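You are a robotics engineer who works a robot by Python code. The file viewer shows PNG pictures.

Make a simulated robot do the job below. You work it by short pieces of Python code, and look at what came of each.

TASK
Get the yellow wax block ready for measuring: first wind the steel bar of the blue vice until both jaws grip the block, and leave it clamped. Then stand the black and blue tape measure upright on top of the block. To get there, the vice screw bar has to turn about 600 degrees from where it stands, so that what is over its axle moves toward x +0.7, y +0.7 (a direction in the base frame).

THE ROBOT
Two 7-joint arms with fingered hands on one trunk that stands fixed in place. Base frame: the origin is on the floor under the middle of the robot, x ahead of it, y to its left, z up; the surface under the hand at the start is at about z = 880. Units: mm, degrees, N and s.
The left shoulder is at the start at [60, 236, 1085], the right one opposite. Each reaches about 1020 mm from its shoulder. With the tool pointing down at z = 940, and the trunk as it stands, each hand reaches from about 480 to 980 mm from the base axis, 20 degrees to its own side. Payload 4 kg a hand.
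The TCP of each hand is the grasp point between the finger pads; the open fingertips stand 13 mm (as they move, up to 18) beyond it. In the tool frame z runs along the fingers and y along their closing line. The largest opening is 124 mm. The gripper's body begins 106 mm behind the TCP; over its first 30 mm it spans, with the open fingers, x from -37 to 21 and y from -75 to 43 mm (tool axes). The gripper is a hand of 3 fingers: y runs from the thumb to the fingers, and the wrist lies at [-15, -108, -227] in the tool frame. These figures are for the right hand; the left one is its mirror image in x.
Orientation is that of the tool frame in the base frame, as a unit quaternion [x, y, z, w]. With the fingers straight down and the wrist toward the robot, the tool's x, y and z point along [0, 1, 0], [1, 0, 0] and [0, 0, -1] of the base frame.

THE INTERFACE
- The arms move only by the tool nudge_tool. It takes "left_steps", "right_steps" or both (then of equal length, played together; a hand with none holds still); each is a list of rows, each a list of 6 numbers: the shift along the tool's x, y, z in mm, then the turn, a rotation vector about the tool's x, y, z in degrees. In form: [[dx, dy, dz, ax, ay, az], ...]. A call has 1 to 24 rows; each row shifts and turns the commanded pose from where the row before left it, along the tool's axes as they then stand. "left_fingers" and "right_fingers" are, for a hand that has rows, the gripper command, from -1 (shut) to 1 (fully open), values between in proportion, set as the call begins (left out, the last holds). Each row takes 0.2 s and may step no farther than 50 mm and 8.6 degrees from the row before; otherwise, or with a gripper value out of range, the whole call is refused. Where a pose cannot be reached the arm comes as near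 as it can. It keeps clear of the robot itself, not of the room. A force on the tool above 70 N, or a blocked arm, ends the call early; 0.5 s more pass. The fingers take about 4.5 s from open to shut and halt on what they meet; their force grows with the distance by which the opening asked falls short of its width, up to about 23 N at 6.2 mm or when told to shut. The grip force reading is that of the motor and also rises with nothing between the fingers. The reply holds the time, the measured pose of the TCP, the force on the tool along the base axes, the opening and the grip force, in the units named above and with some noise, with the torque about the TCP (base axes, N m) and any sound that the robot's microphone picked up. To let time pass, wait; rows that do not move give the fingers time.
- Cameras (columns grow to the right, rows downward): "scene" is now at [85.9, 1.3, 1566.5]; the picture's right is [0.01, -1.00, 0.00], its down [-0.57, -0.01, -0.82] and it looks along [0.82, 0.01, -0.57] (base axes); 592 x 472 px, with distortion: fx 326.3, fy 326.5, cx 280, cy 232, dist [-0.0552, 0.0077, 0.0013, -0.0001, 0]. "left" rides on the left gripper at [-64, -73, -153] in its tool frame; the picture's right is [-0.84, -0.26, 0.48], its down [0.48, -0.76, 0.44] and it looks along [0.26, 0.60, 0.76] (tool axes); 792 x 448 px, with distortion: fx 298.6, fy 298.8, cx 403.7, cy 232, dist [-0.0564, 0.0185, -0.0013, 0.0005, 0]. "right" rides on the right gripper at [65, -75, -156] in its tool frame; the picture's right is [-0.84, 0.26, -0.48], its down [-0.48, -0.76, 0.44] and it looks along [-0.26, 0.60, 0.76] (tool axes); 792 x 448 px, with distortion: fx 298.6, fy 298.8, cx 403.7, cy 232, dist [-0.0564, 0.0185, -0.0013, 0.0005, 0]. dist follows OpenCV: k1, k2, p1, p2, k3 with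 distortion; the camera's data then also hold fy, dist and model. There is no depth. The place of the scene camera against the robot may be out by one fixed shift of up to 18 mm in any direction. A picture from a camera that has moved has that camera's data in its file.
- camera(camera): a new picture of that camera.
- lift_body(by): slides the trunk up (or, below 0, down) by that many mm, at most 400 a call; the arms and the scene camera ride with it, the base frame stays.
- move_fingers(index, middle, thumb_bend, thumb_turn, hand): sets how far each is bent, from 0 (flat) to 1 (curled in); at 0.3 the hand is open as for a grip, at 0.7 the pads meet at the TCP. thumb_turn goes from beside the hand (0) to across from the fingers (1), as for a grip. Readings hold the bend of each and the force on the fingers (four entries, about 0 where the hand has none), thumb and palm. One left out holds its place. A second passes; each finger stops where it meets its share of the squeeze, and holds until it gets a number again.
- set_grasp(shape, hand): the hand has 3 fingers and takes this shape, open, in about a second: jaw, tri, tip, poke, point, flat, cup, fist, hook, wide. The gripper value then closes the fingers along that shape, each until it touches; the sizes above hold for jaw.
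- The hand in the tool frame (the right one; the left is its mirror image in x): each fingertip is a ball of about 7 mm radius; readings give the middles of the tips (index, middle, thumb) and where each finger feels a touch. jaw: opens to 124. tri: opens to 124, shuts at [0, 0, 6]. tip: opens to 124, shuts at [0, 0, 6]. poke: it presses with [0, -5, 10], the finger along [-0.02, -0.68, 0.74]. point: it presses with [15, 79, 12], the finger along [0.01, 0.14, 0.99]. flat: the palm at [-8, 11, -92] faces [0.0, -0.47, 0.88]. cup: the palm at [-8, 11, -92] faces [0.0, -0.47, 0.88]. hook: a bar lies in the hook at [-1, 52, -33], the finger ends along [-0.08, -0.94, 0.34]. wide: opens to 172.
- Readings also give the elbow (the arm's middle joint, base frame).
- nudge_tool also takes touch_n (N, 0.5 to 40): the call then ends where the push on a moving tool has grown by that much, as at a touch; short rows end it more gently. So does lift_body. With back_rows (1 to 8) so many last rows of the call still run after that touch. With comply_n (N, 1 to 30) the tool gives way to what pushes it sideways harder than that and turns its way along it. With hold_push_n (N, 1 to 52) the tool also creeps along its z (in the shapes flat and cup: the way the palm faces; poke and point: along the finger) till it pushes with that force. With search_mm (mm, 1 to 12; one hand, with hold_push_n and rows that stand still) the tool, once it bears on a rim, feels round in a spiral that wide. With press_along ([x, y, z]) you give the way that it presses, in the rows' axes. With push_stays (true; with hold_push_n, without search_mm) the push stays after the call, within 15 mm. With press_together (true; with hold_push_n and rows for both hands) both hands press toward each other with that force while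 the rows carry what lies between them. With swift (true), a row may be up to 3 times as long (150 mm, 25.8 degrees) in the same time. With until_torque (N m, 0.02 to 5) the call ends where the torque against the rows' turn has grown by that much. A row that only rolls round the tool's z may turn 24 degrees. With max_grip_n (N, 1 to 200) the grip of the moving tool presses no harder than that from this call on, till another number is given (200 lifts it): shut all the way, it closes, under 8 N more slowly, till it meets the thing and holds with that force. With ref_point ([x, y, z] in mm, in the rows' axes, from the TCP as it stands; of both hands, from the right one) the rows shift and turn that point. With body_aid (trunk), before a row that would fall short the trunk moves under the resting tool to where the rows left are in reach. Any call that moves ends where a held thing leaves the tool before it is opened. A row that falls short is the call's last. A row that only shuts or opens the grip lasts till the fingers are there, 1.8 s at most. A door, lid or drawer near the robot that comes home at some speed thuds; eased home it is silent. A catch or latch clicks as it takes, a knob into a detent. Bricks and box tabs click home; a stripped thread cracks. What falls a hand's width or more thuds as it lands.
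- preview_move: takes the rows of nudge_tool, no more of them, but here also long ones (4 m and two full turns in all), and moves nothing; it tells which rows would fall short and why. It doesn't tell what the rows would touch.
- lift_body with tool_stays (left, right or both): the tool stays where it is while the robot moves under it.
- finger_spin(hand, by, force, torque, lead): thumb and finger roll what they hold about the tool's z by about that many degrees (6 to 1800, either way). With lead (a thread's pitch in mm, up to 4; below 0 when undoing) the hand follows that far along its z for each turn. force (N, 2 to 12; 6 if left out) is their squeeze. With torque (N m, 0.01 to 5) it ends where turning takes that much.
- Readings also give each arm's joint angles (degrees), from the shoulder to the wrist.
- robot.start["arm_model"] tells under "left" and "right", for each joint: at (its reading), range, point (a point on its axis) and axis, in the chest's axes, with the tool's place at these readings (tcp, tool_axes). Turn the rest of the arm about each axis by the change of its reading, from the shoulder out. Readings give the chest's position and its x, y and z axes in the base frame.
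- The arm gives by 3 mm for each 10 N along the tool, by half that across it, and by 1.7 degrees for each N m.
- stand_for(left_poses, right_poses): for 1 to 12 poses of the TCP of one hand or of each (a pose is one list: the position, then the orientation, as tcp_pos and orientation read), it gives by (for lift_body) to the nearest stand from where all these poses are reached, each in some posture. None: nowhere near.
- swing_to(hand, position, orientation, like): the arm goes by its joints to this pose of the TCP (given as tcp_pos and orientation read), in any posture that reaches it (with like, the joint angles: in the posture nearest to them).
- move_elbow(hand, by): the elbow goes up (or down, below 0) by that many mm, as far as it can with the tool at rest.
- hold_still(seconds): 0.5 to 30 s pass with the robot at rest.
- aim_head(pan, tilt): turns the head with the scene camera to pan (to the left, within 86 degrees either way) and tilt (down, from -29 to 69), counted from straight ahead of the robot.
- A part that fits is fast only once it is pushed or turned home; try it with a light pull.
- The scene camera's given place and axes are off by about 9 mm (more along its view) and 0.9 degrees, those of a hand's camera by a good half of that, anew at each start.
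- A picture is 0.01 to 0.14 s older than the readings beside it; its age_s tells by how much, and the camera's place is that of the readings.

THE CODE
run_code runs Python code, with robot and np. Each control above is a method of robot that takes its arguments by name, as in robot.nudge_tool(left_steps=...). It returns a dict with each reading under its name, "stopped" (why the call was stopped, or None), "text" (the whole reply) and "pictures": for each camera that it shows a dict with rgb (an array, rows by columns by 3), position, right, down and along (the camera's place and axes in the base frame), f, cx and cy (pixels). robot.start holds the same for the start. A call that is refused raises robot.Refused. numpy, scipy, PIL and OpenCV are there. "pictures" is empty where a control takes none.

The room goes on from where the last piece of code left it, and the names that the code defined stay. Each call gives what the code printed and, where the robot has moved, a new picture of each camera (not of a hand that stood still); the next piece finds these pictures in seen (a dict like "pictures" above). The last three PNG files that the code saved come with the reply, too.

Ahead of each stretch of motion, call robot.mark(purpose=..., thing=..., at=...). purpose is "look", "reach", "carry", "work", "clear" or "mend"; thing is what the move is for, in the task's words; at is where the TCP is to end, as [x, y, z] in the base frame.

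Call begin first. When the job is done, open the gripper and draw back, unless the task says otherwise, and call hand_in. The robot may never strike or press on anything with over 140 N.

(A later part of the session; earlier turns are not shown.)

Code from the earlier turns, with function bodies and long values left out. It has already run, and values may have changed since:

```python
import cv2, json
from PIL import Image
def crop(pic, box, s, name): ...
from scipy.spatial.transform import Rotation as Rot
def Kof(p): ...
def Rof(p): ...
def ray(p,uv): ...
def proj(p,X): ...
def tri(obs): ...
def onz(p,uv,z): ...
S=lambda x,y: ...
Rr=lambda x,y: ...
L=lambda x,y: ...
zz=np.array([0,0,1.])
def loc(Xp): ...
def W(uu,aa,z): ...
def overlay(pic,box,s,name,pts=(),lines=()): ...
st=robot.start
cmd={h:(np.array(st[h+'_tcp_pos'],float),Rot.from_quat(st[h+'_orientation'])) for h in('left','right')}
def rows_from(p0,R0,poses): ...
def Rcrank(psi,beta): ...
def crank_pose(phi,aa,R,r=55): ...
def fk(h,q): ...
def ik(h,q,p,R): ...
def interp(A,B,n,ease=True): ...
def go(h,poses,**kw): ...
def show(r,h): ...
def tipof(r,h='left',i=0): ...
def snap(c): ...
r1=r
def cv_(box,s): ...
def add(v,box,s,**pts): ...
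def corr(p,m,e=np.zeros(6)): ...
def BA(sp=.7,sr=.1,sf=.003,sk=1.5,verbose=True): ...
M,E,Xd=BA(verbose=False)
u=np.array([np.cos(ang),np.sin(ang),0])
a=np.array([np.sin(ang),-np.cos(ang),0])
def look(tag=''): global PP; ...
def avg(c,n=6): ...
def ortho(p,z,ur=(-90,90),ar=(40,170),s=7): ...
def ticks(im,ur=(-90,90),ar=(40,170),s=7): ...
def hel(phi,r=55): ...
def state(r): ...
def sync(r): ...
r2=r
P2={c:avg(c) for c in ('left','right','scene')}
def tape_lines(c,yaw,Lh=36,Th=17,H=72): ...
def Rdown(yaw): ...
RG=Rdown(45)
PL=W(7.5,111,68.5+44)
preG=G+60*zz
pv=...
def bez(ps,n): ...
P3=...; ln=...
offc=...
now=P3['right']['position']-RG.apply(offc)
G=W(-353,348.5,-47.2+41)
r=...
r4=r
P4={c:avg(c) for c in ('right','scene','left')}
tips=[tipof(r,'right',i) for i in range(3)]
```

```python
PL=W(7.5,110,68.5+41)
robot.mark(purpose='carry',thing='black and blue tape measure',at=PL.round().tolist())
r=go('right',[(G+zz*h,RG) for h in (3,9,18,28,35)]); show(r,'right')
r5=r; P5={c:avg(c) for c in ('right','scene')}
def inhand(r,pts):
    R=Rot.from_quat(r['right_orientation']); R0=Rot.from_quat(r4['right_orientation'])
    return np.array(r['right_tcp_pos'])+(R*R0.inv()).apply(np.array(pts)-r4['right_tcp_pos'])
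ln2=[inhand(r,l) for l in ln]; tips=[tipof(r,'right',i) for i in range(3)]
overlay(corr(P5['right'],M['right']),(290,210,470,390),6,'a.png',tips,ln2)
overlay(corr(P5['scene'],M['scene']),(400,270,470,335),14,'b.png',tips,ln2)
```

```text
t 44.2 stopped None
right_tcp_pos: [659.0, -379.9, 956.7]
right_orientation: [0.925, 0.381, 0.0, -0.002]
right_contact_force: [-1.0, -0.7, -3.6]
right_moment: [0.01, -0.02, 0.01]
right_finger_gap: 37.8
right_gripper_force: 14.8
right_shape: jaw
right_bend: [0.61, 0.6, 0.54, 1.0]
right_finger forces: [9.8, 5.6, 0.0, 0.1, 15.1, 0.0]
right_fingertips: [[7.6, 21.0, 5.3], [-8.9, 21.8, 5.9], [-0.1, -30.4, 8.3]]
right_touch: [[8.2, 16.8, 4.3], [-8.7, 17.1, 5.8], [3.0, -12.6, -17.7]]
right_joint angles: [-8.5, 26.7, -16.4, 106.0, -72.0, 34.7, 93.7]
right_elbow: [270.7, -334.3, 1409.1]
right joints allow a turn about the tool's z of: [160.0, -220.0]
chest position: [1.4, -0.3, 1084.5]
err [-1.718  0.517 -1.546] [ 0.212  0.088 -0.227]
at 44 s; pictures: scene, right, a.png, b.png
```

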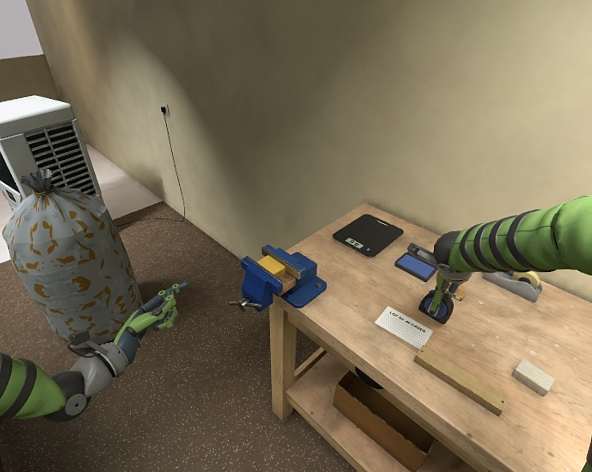

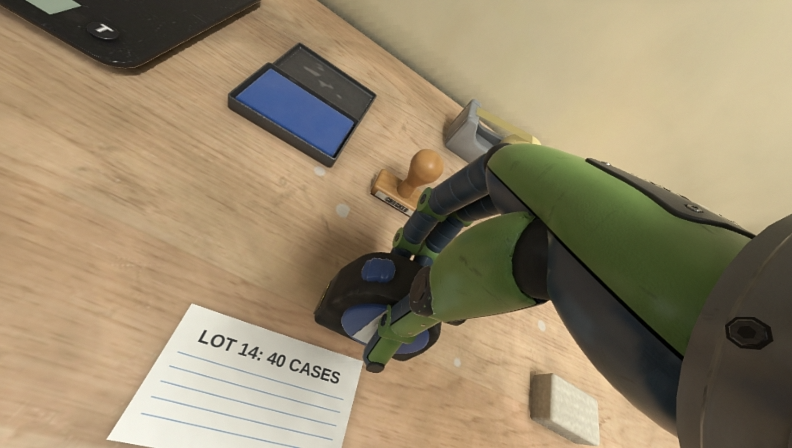

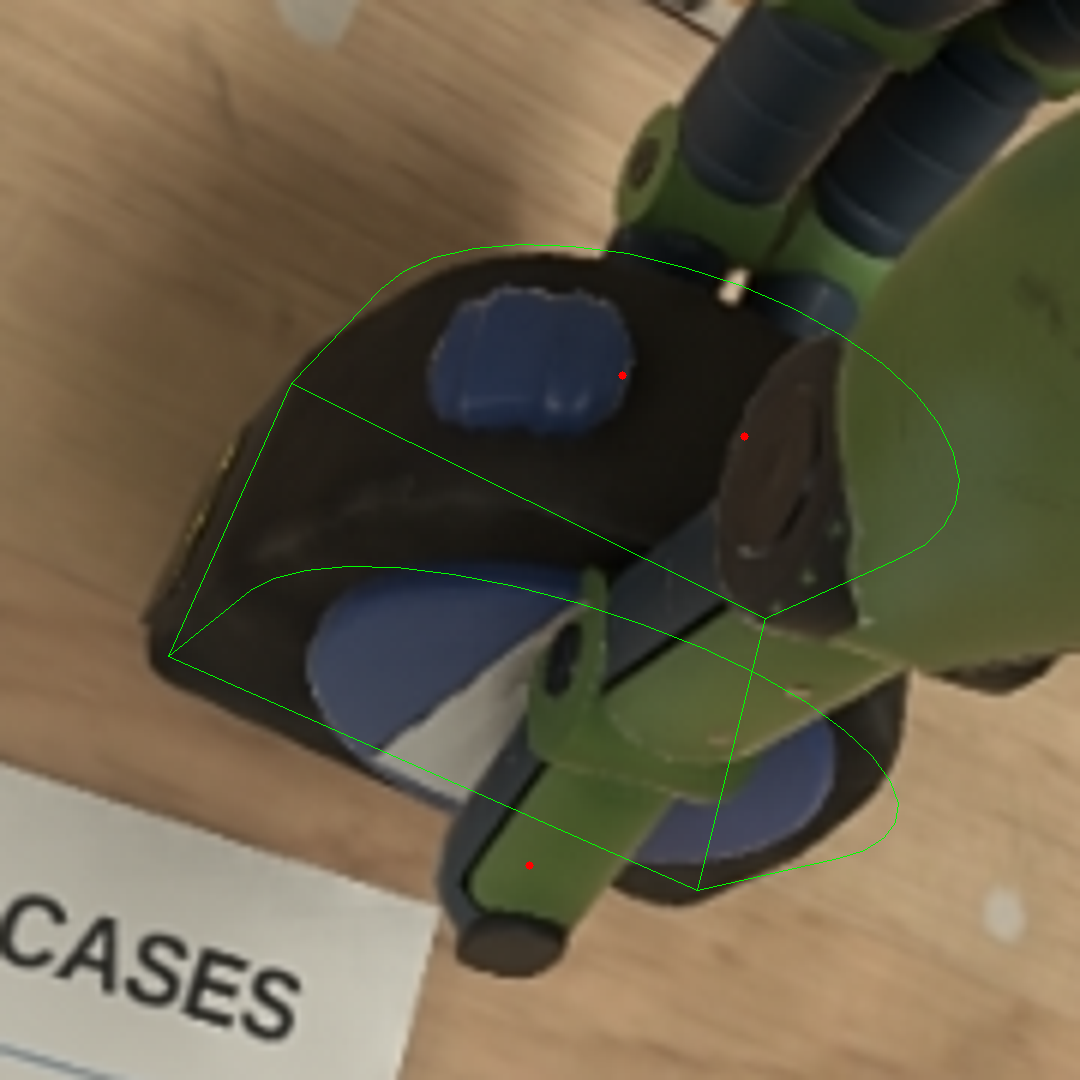

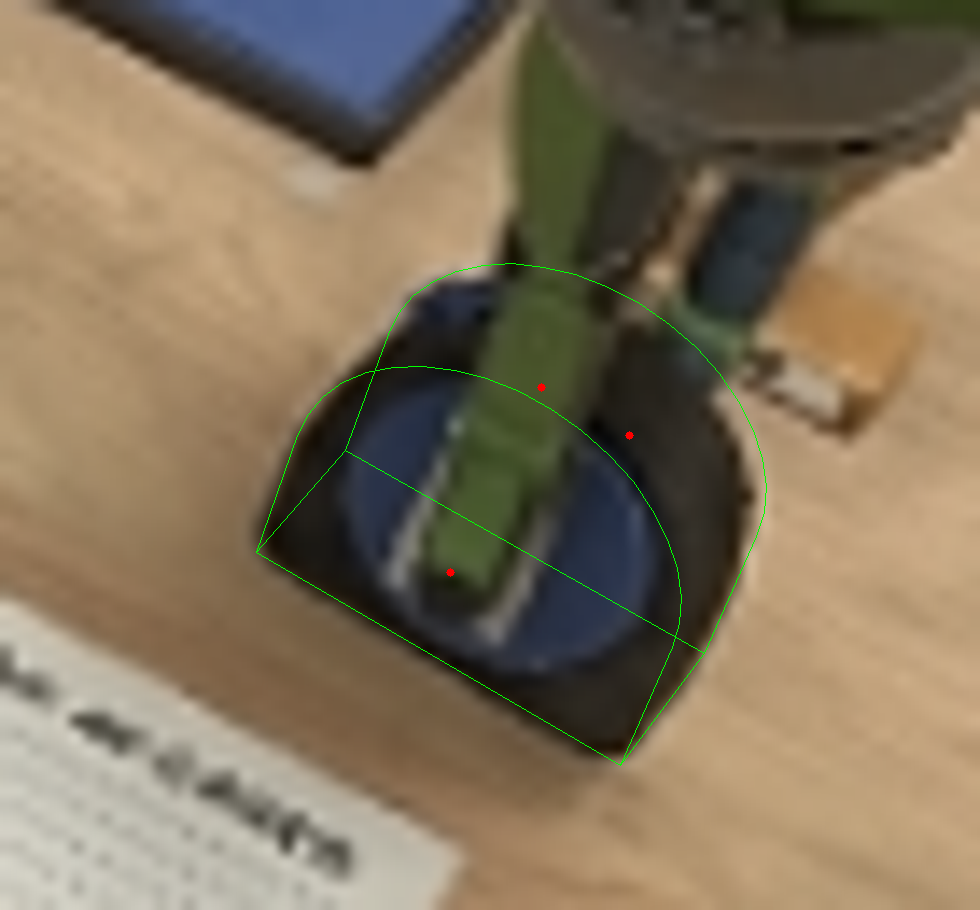

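```python
abv=PL+28*zz
pts=bez([cmd['right'][0],cmd['right'][0]+150*zz,abv+85*zz-40*u,abv],20)
poses=[(p,RG) for p in pts]
print(np.array([loc(p) for p in pts]).round()); rows=np.array(rows_from(*cmd['right'],poses)); print(np.linalg.norm(rows[:,:3],axis=1).max())
pv=robot.preview_move(right_steps=rows.tolist()); print(pv['text'])
if 'every row is in reach' in pv['text'] and np.linalg.norm(rows[:,:3],axis=1).max()<50:
    r=go('right',poses); show(r,'right')
    r6=r; P6={c:avg(c) for c in ('right','scene','left')}
    ln2=[inhand(r,l) for l in ln]; tips=[tipof(r,'right',i) for i in range(3)]
    blk=[[W(x,y,68.5) for x,y in ((42.5,86),(42.5,136),(-27.5,136),(-27.5,86),(42.5,86))]]+[[W(x,y,77.5) for x in (69,-71)] for y in (86,136.5)]
    overlay(corr(P6['right'],M['right']),(220,210,470,430),5,'a.png',tips,ln2+blk)
    overlay(corr(P6['scene'],M['scene']),(230,215,320,300),12,'b.png',tips,ln2+blk)
    overlay(corr(P6['left'],M['left']),(400,210,530,340),8,'c.png',tips,ln2+blk)
```

```text
[[-352.  348.   40.]
 [-350.  346.   53.]
 [-345.  342.   69.]
 [-335.  335.   86.]
 [-321.  325.  104.]
 [-302.  311.  121.]
 [-279.  294.  137.]
 [-251.  274.  151.]
 [-220.  252.  162.]
 [-188.  229.  171.]
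 [-155.  206.  177.]
 [-122.  184.  180.]
 [ -92.  164.  180.]
 [ -66.  147.  177.]
 [ -43.  133.  173.]
 [ -25.  123.  166.]
 [ -11.  116.  159.]
 [  -2.  112.  151.]
 [   4.  110.  143.]
 [   7.  110.  137.]]
40.998893252683914
every row is in reach
right fingertips at the last pose, as now bent (base frame): [[766.0, 33.0, 1061.0], [755.0, 21.0, 1060.0], [723.0, 64.0, 1058.0]]
t 49.2 stopped None
right_tcp_pos: [743.5, 43.5, 1066.9]
right_orientation: [0.925, 0.381, 0.0, -0.002]
right_contact_force: [0.3, -1.1, -3.7]
right_moment: [-0.05, -0.01, 0.02]
right_finger_gap: 37.0
right_gripper_force: 14.3
right_shape: jaw
right_bend: [0.6, 0.6, 0.54, 1.0]
right_finger forces: [9.6, 5.2, 0.1, 0.0, 14.2, 0.0]
right_fingertips: [[9.6, 20.4, 5.7], [-9.8, 21.7, 6.6], [0.2, -30.8, 8.2]]
right_touch: [[9.6, 17.3, 5.1], [-8.9, 17.1, 5.1], [2.5, -12.0, -16.3]]
right_joint angles: [-34.7, 57.0, -2.7, 55.3, -52.4, 76.8, 90.6]
right_elbow: [353.9, -109.6, 1327.9]
right joints allow a turn about the tool's z of: [30.0, -140.0]
chest position: [2.3, 1.7, 1084.3]
err [-2.764  0.214 -0.046] [ 0.212  0.088 -0.227]
at 49 s; pictures: scene, right, a.png, b.png, c.png
```

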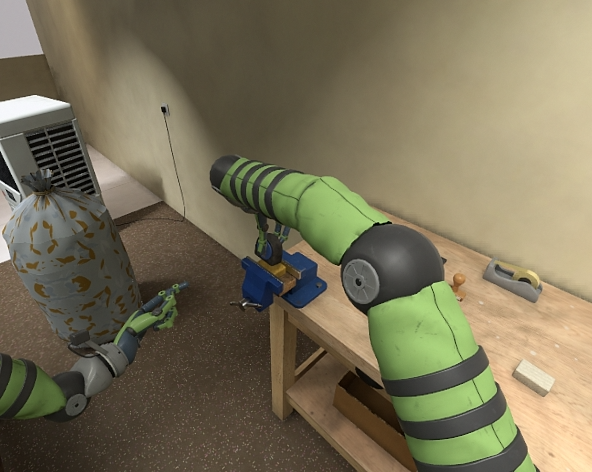

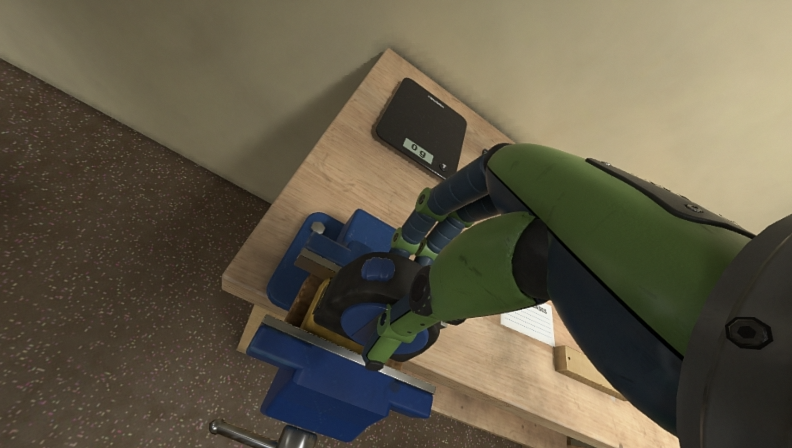

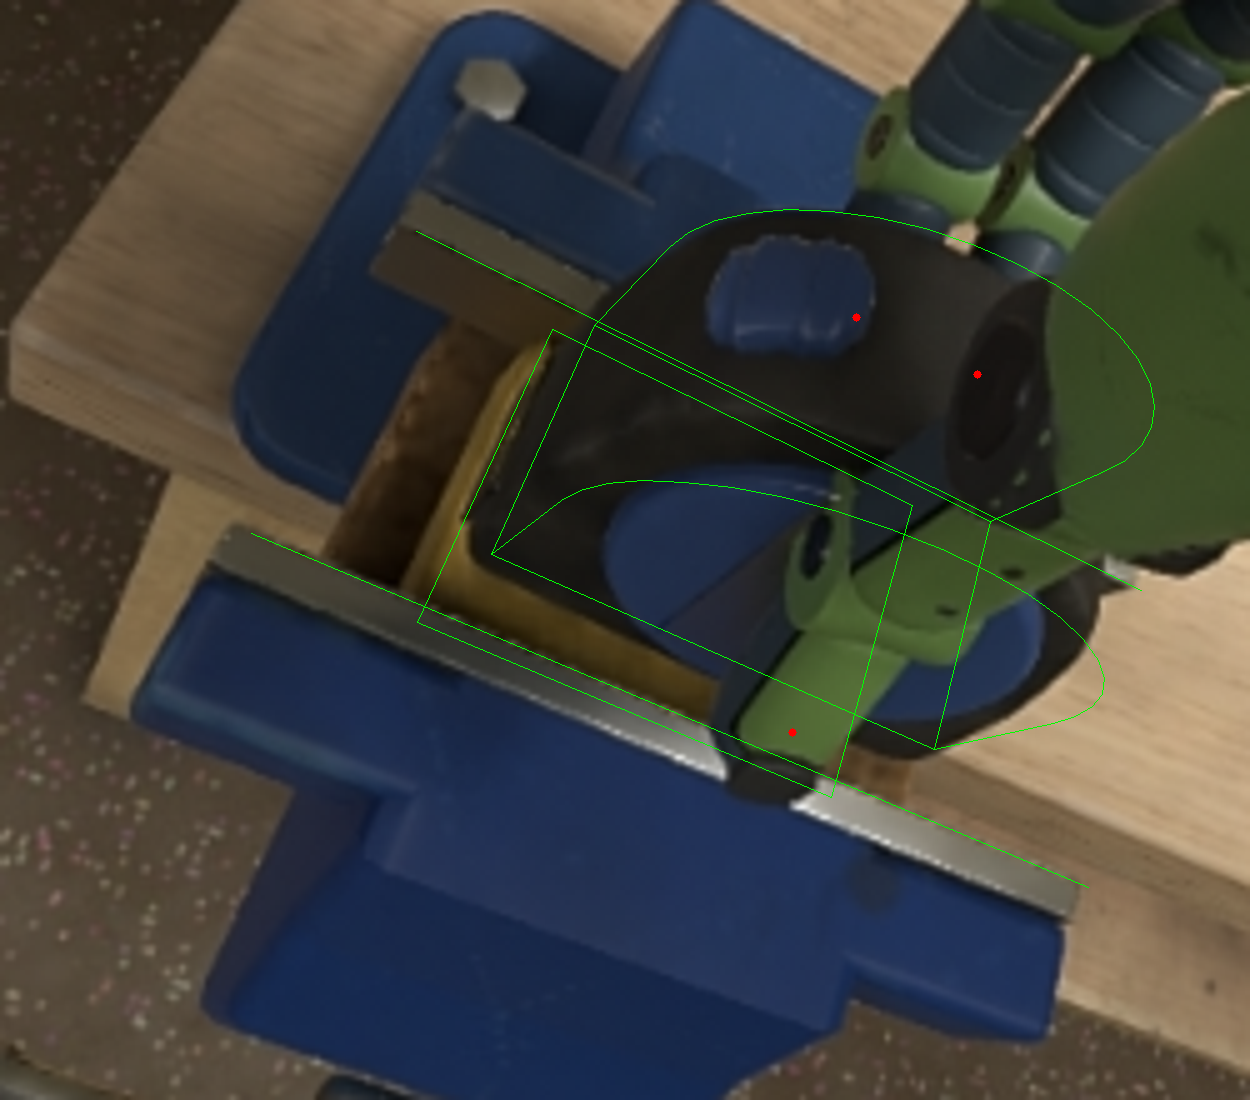

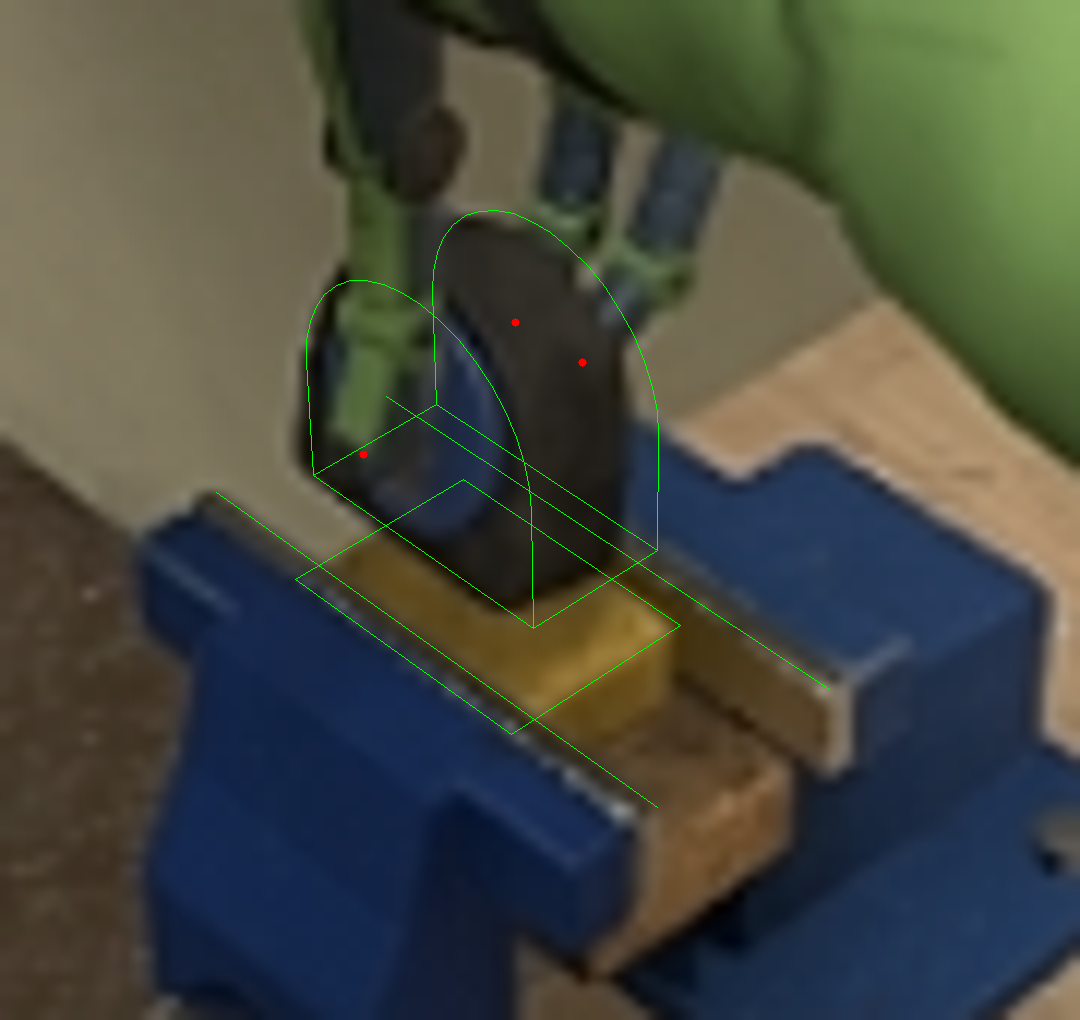

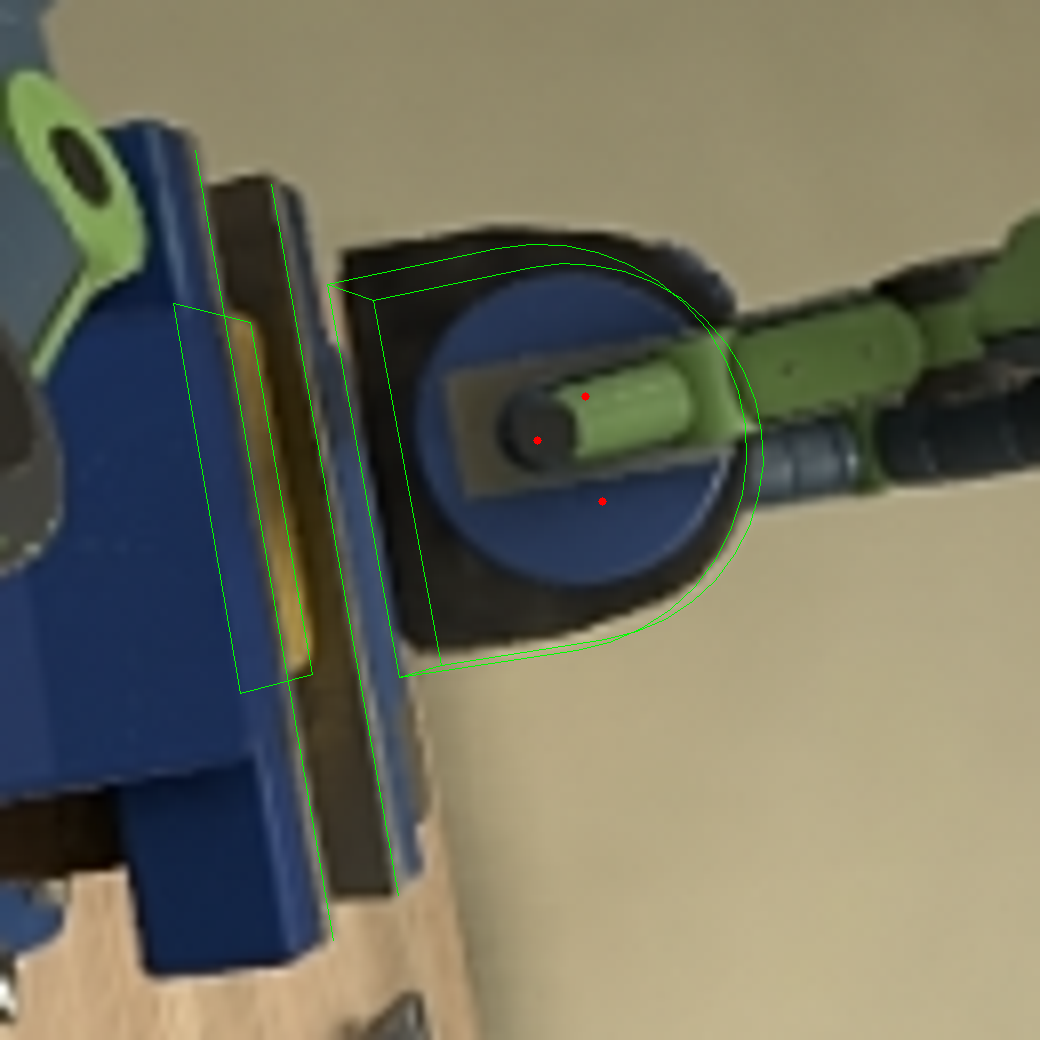

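```python
RP=Rot.from_rotvec(-u*np.radians(3.5))*RG
mid=PL+8*zz+1.0*a-0.5*u
poses=interp(cmd['right'],(mid,RP),5,False)+[(mid-1.3*k*zz,RP) for k in range(1,15)]
r=go('right',poses,touch_n=3); show(r,'right'); print(loc(r['right_tcp_pos']))
def look3():
    global P7
    P7={c:avg(c) for c in ('right','scene','left')}
    overlay(corr(P7['right'],M['right']),(220,210,470,430),5,'a.png')
    overlay(corr(P7['scene'],M['scene']),(230,215,320,300),12,'b.png')
    overlay(corr(P7['left'],M['left']),(400,210,530,340),8,'c.png')
look3()
```

```text
t 51.9 stopped stopped in row 11 (right hand): the force on the tool changed by as much as was asked; the commanded pose now lies on the row's line, as far along as the tool got
right_tcp_pos: [745.3, 40.1, 1043.3]
right_orientation: [0.924, 0.381, 0.008, 0.029]
right_contact_force: [0.5, 0.8, -0.5]
right_moment: [-0.04, 0.02, 0.03]
right_finger_gap: 37.2
right_gripper_force: 14.7
right_shape: jaw
right_bend: [0.6, 0.6, 0.54, 1.0]
right_finger forces: [8.5, 4.6, 0.0, 0.0, 12.9, 0.0]
right_fingertips: [[6.5, 22.3, 5.1], [-8.5, 22.0, 5.7], [-0.4, -29.1, 9.0]]
right_touch: [[7.2, 17.8, 5.3], [-7.9, 16.8, 5.6], [3.2, -11.6, -16.5]]
right_joint angles: [-35.2, 57.7, -3.2, 58.9, -56.5, 74.7, 94.9]
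right_elbow: [352.4, -106.1, 1324.4]
right joints allow a turn about the tool's z of: [30.0, -150.0]
chest position: [2.2, 1.7, 1084.2]
stopped in row 11 (right hand): the force on the tool changed by as much as was asked; the commanded pose now lies on the row's line, as far along as the tool got
err [0. 0. 0.] [0. 0. 0.]
[  4.563 111.566 113.854]
at 52 s; pictures: scene, right, a.png, b.png, c.png
```

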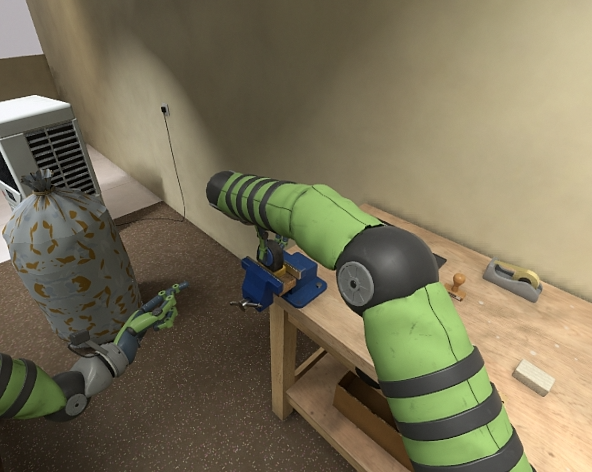

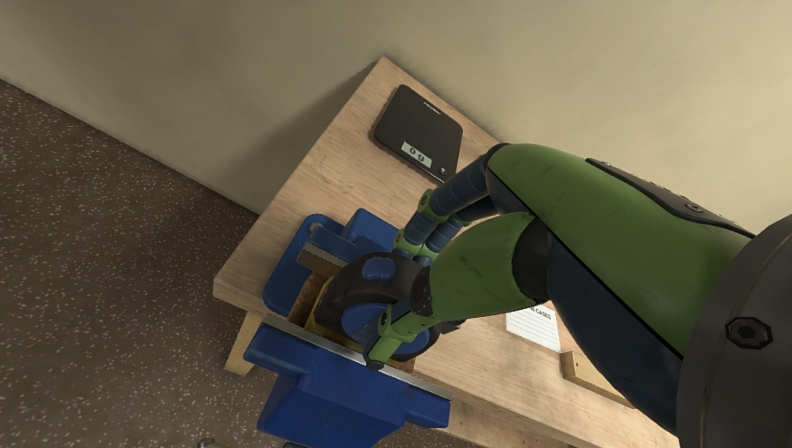

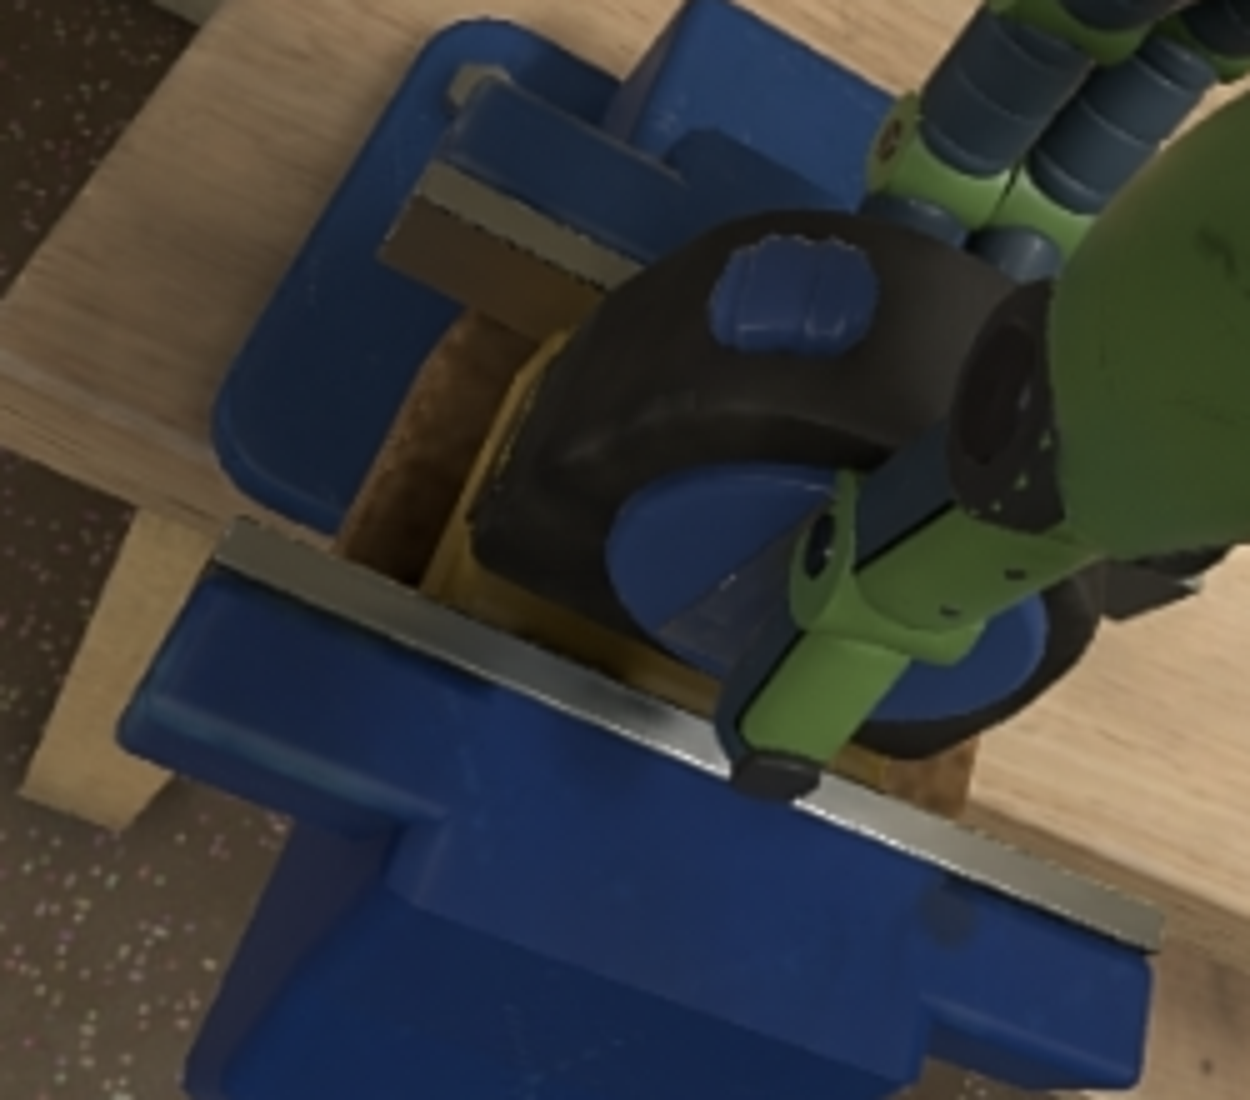

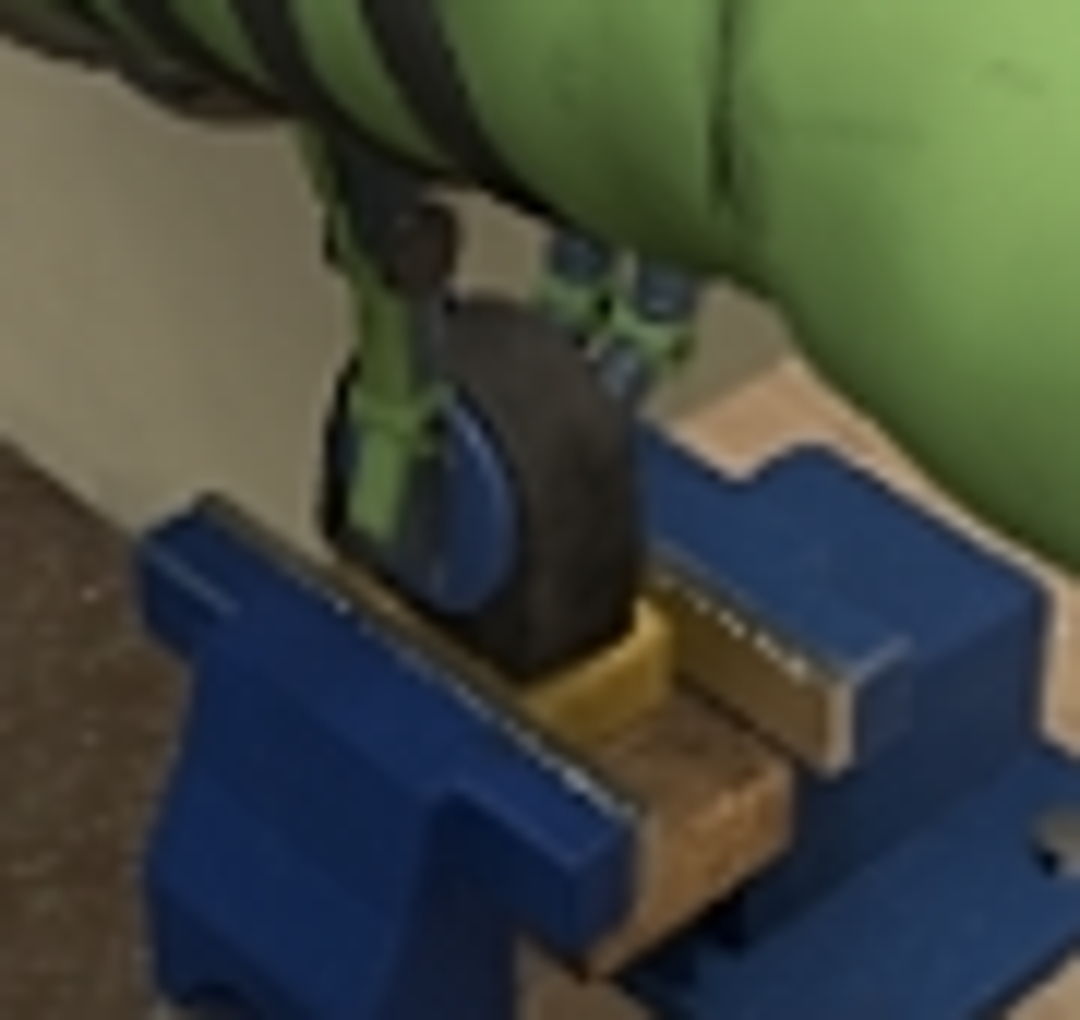

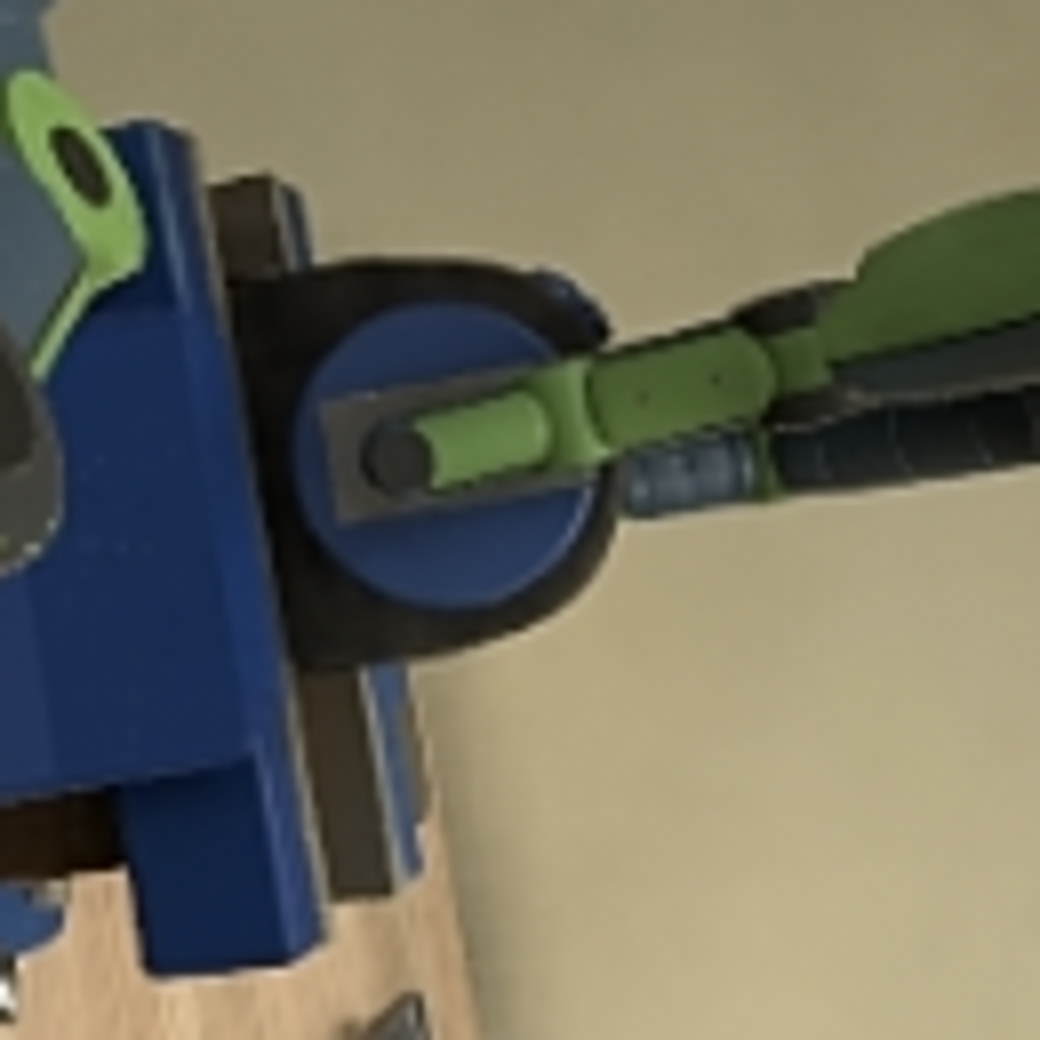

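```python
p0,R0=cmd['right']
end=p0+150*zz-150*u-10*a
robot.mark(purpose='clear',thing='black and blue tape measure',at=end.round().tolist())
pts=bez([p0,p0+80*zz,p0+150*zz,end],12)
poses=[(p,R0) for p in pts]; print(np.array([loc(p) for p in pts]).round())
pv=robot.preview_move(right_steps=rows_from(*cmd['right'],poses)); print(pv['text'])
r=go('right',[cmd['right']],right_fingers=0.3); show(r,'right')
if 'every row is in reach' in pv['text'] and r['right_finger_gap']>65 and max(r['right_finger forces'])<1:
    r=go('right',poses); show(r,'right')
    P8={c:avg(c) for c in ('right','scene','left')}
    q=proj(corr(P8['right'],M['right']),W(0,90,70))[0].astype(int)
    crop(P8['right'],(max(q[0]-130,0),max(q[1]-110,0),q[0]+130,q[1]+130),4,'a.png')
    crop(P8['scene'],(220,230,330,320),10,'b.png'); crop(P8['left'],(360,210,530,350),7,'c.png')
```

```text
[[   5.  112.  125.]
 [   4.  112.  140.]
 [   3.  111.  159.]
 [   1.  111.  179.]
 [  -4.  111.  200.]
 [ -14.  110.  219.]
 [ -29.  109.  235.]
 [ -49.  108.  248.]
 [ -74.  106.  256.]
 [-101.  105.  261.]
 [-126.  103.  263.]
 [-145.  102.  264.]]
every row is in reach
right fingertips at the last pose, as now bent (base frame): [[653.0, -70.0, 1187.0], [643.0, -80.0, 1187.0], [612.0, -39.0, 1181.0]]
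t 53.7 stopped None
right_tcp_pos: [745.7, 40.8, 1043.5]
right_orientation: [0.924, 0.381, 0.008, 0.029]
right_contact_force: [0.7, 0.4, 0.2]
right_mean force: [-0.09, 0.23, -0.04]
right_moment: [-0.02, 0.01, 0.0]
right_finger_gap: 80.7
right_gripper_force: 0.0
right_shape: jaw
right_bend: [0.44, 0.44, 0.44, 0.99]
right_finger forces: [0.0, 0.1, 0.0, 0.1, 0.1, 0.0]
right_fingertips: [[8.2, 46.5, 5.7], [-9.1, 47.1, 4.7], [0.9, -49.0, 5.4]]
right_joint angles: [-35.2, 57.5, -3.3, 59.2, -56.5, 74.6, 95.0]
right_elbow: [352.2, -104.6, 1323.4]
right joints allow a turn about the tool's z of: [30.0, -150.0]
chest position: [2.1, 1.7, 1084.2]
err [0.4 0.7 0.2] [0. 0. 0.]
t 56.7 stopped None
right_tcp_pos: [631.8, -58.8, 1192.3]
right_orientation: [0.924, 0.381, 0.009, 0.029]
right_contact_force: [-0.2, -0.1, 0.1]
right_moment: [-0.01, 0.0, 0.01]
right_finger_gap: 80.7
right_gripper_force: 0.0
right_shape: jaw
right_bend: [0.44, 0.44, 0.44, 0.99]
right_finger forces: [0.0, 0.0, 0.0, 0.0, 0.0, 0.0]
right_fingertips: [[8.2, 46.5, 5.7], [-9.1, 47.1, 4.7], [-0.9, -48.4, 4.6]]
right_joint angles: [-39.5, 29.4, -4.7, 83.1, -55.5, 78.6, 92.5]
right_elbow: [239.7, -211.1, 1444.9]
right joints allow a turn about the tool's z of: [60.0, -180.0]
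chest position: [1.8, 0.5, 1086.0]
err [-0.532  0.287 -1.   ] [ 0.044 -0.106  0.003]
at 57 s; pictures: scene, right, a.png, b.png, c.png
```

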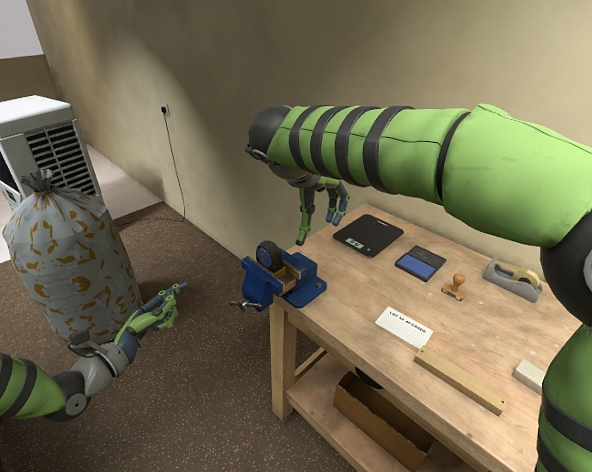

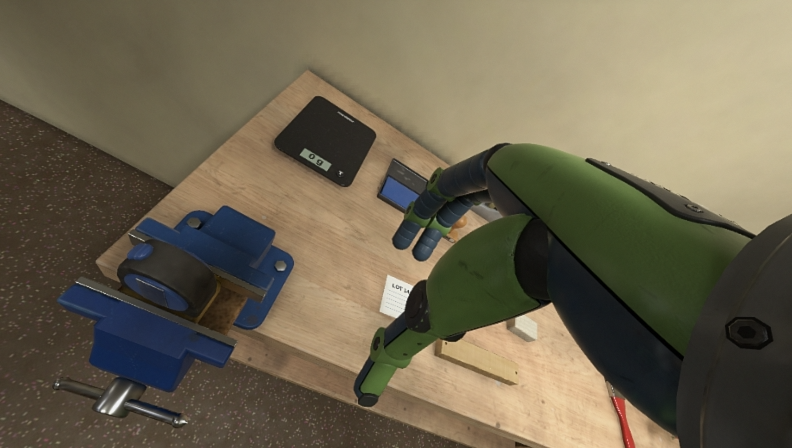

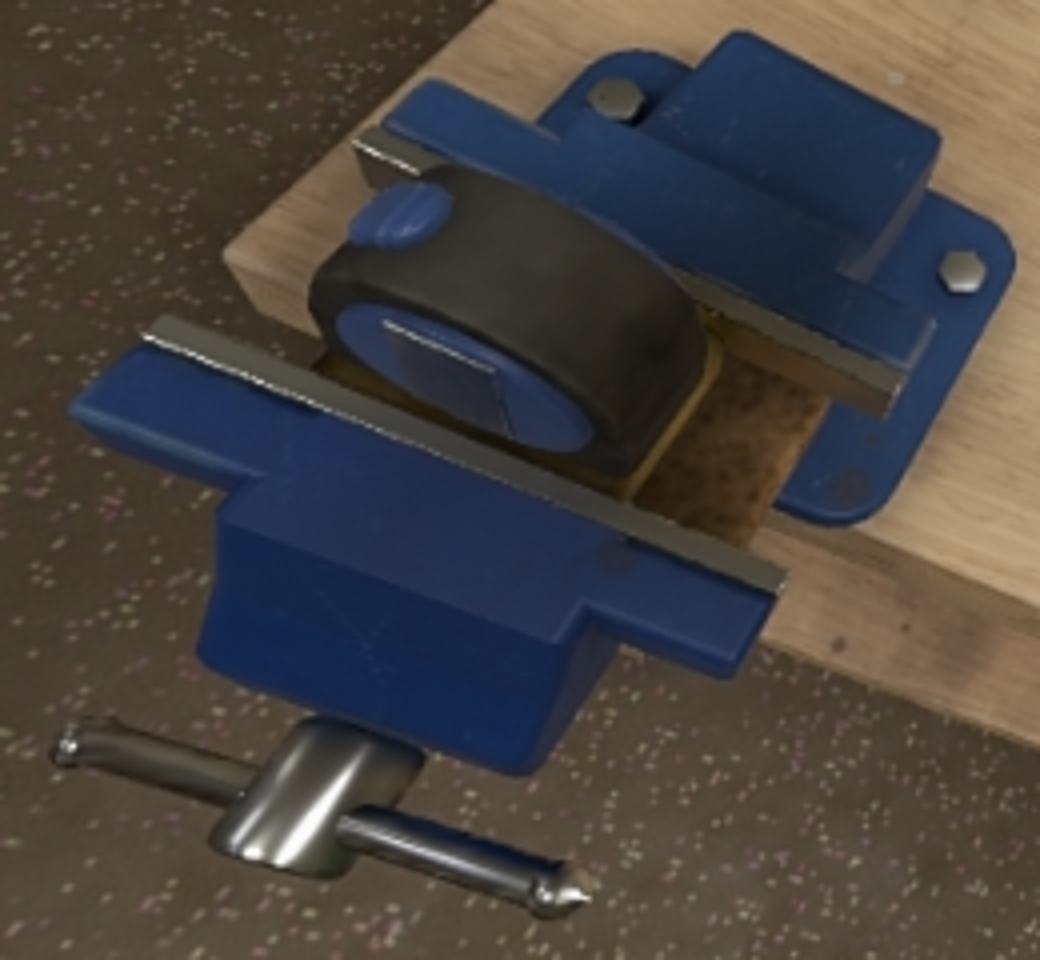

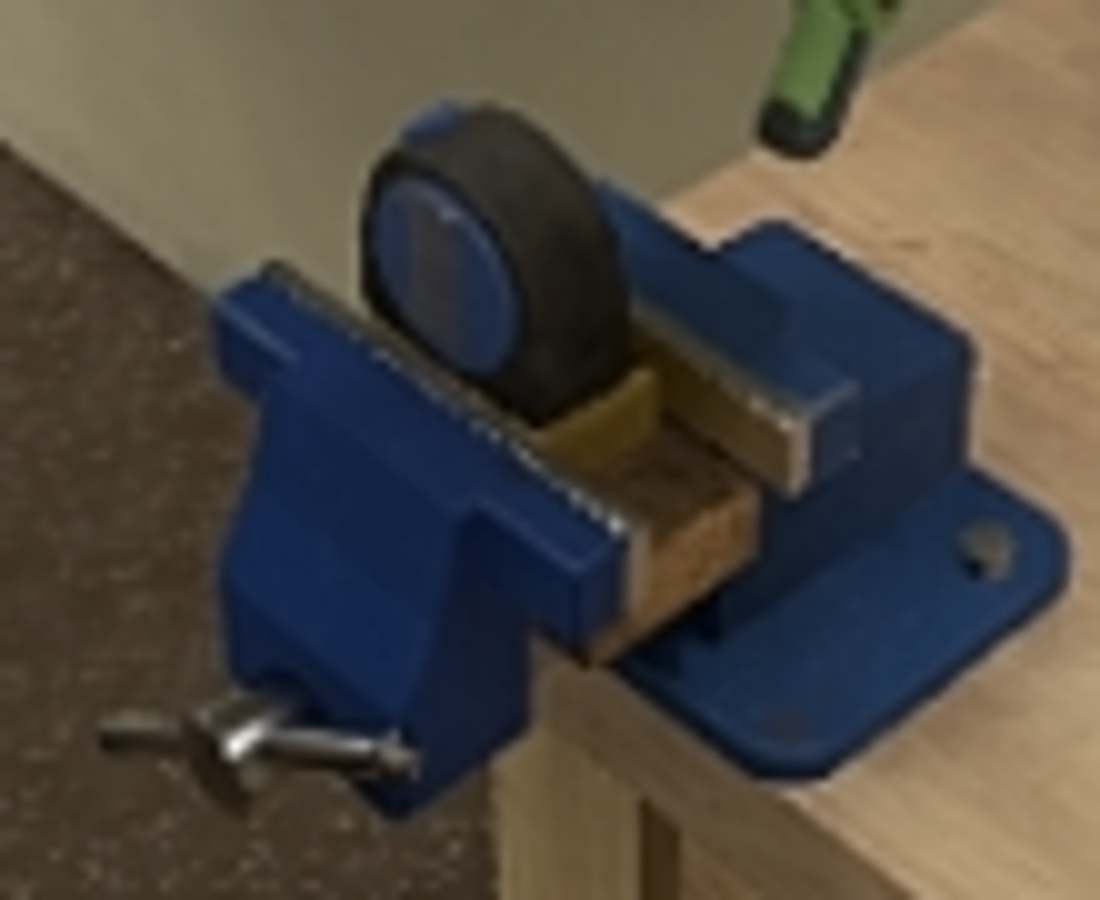

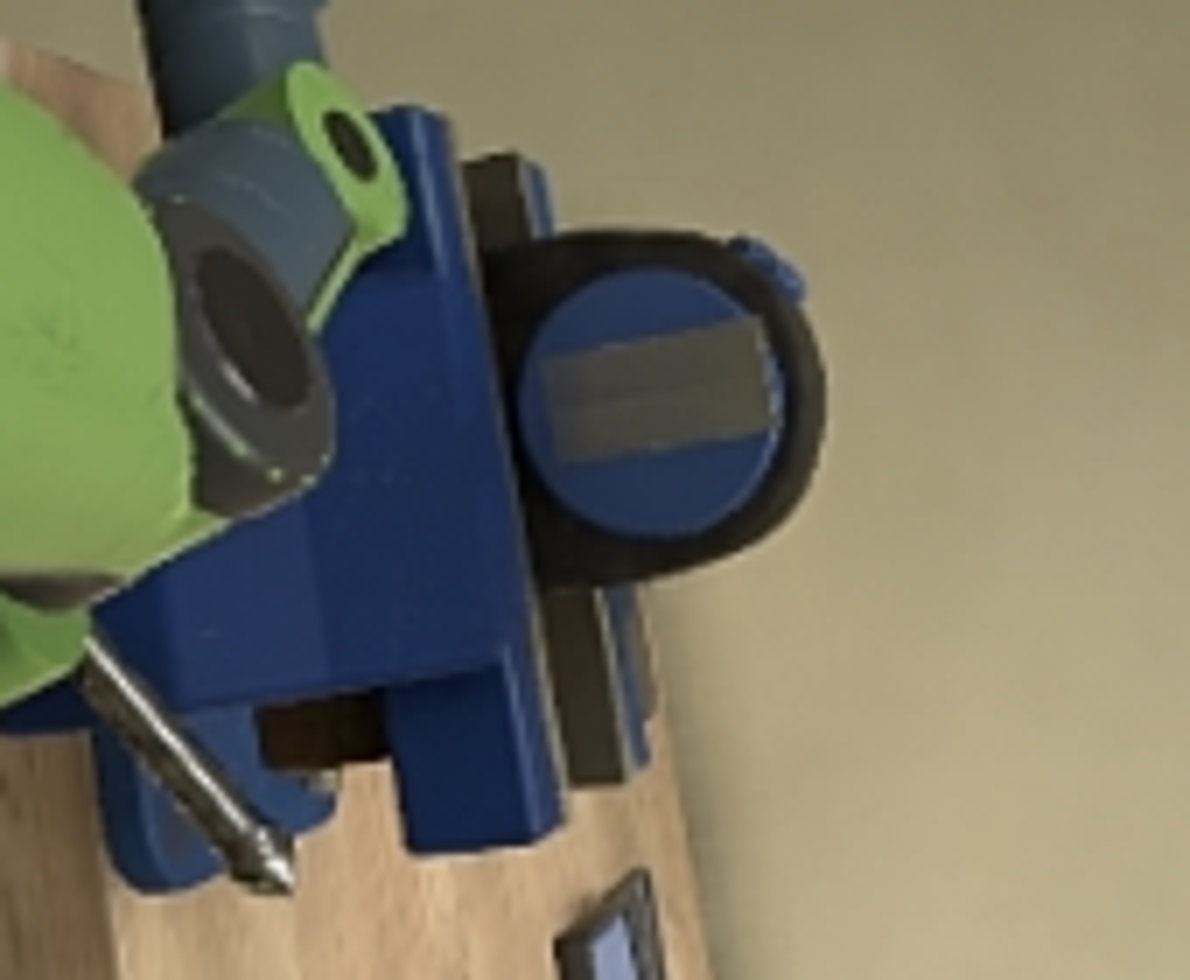

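```python
ims=[np.array(Image.fromarray(P['left']['rgb'].astype(np.uint8)).crop((365,285,450,345)).resize((680,480),Image.BICUBIC)) for P in (P2,P8)]
Image.fromarray(np.hstack(ims)).save('a.png')
def sh(box):
    g=[P['left']['rgb'][box[1]:box[3],box[0]:box[2]].mean(2).astype(np.float32) for P in (P2,P8)]
    return cv2.findTransformECC(g[0],g[1],np.eye(2,3,dtype=np.float32),cv2.MOTION_TRANSLATION)[1][:,2]
print('bar end shift px',sh((384,318,406,340)),'jaw shift px',sh((412,310,445,336)))
```

```text
bar end shift px [-0.406  0.763] jaw shift px [0.073 0.672]
at 57 s; pictures: a.png
```

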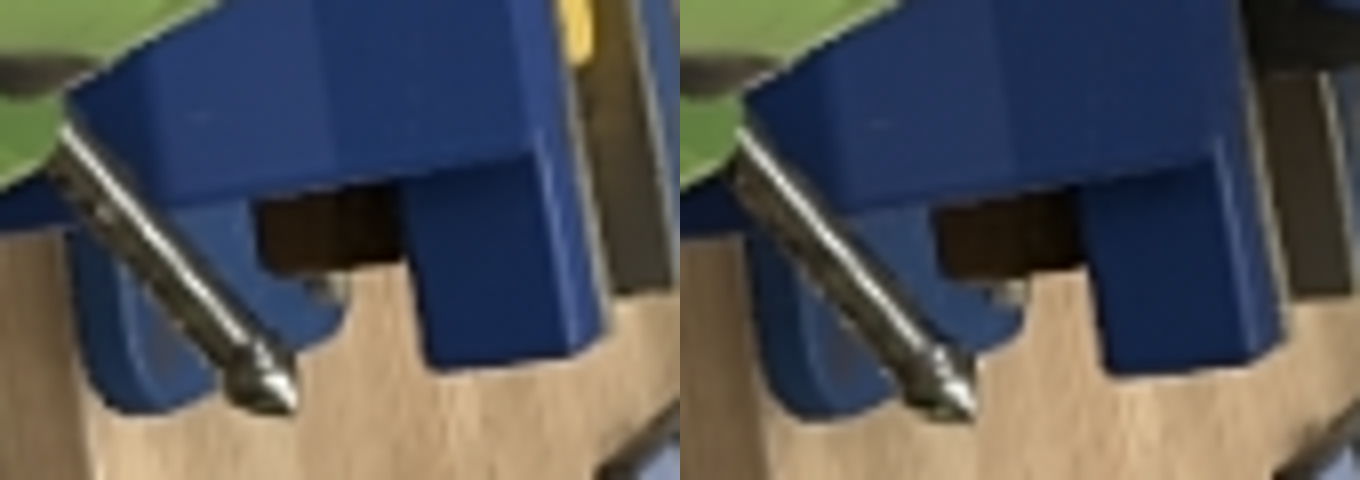

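```python
robot.mark(purpose='clear',thing='steel bar of the blue vice',at=np.round(r['left_tcp_pos']).tolist())
r=robot.set_grasp(shape='jaw',hand='left'); print(r['stopped'],r['left_finger_gap'],r['left_contact_force'],r['left_finger forces'])
```

```text
None 117.8 [0.7, -0.2, -0.8] [0.0, 0.0, 0.1, 0.0, 0.0, 0.1]
at 58 s; pictures: scene, left
```

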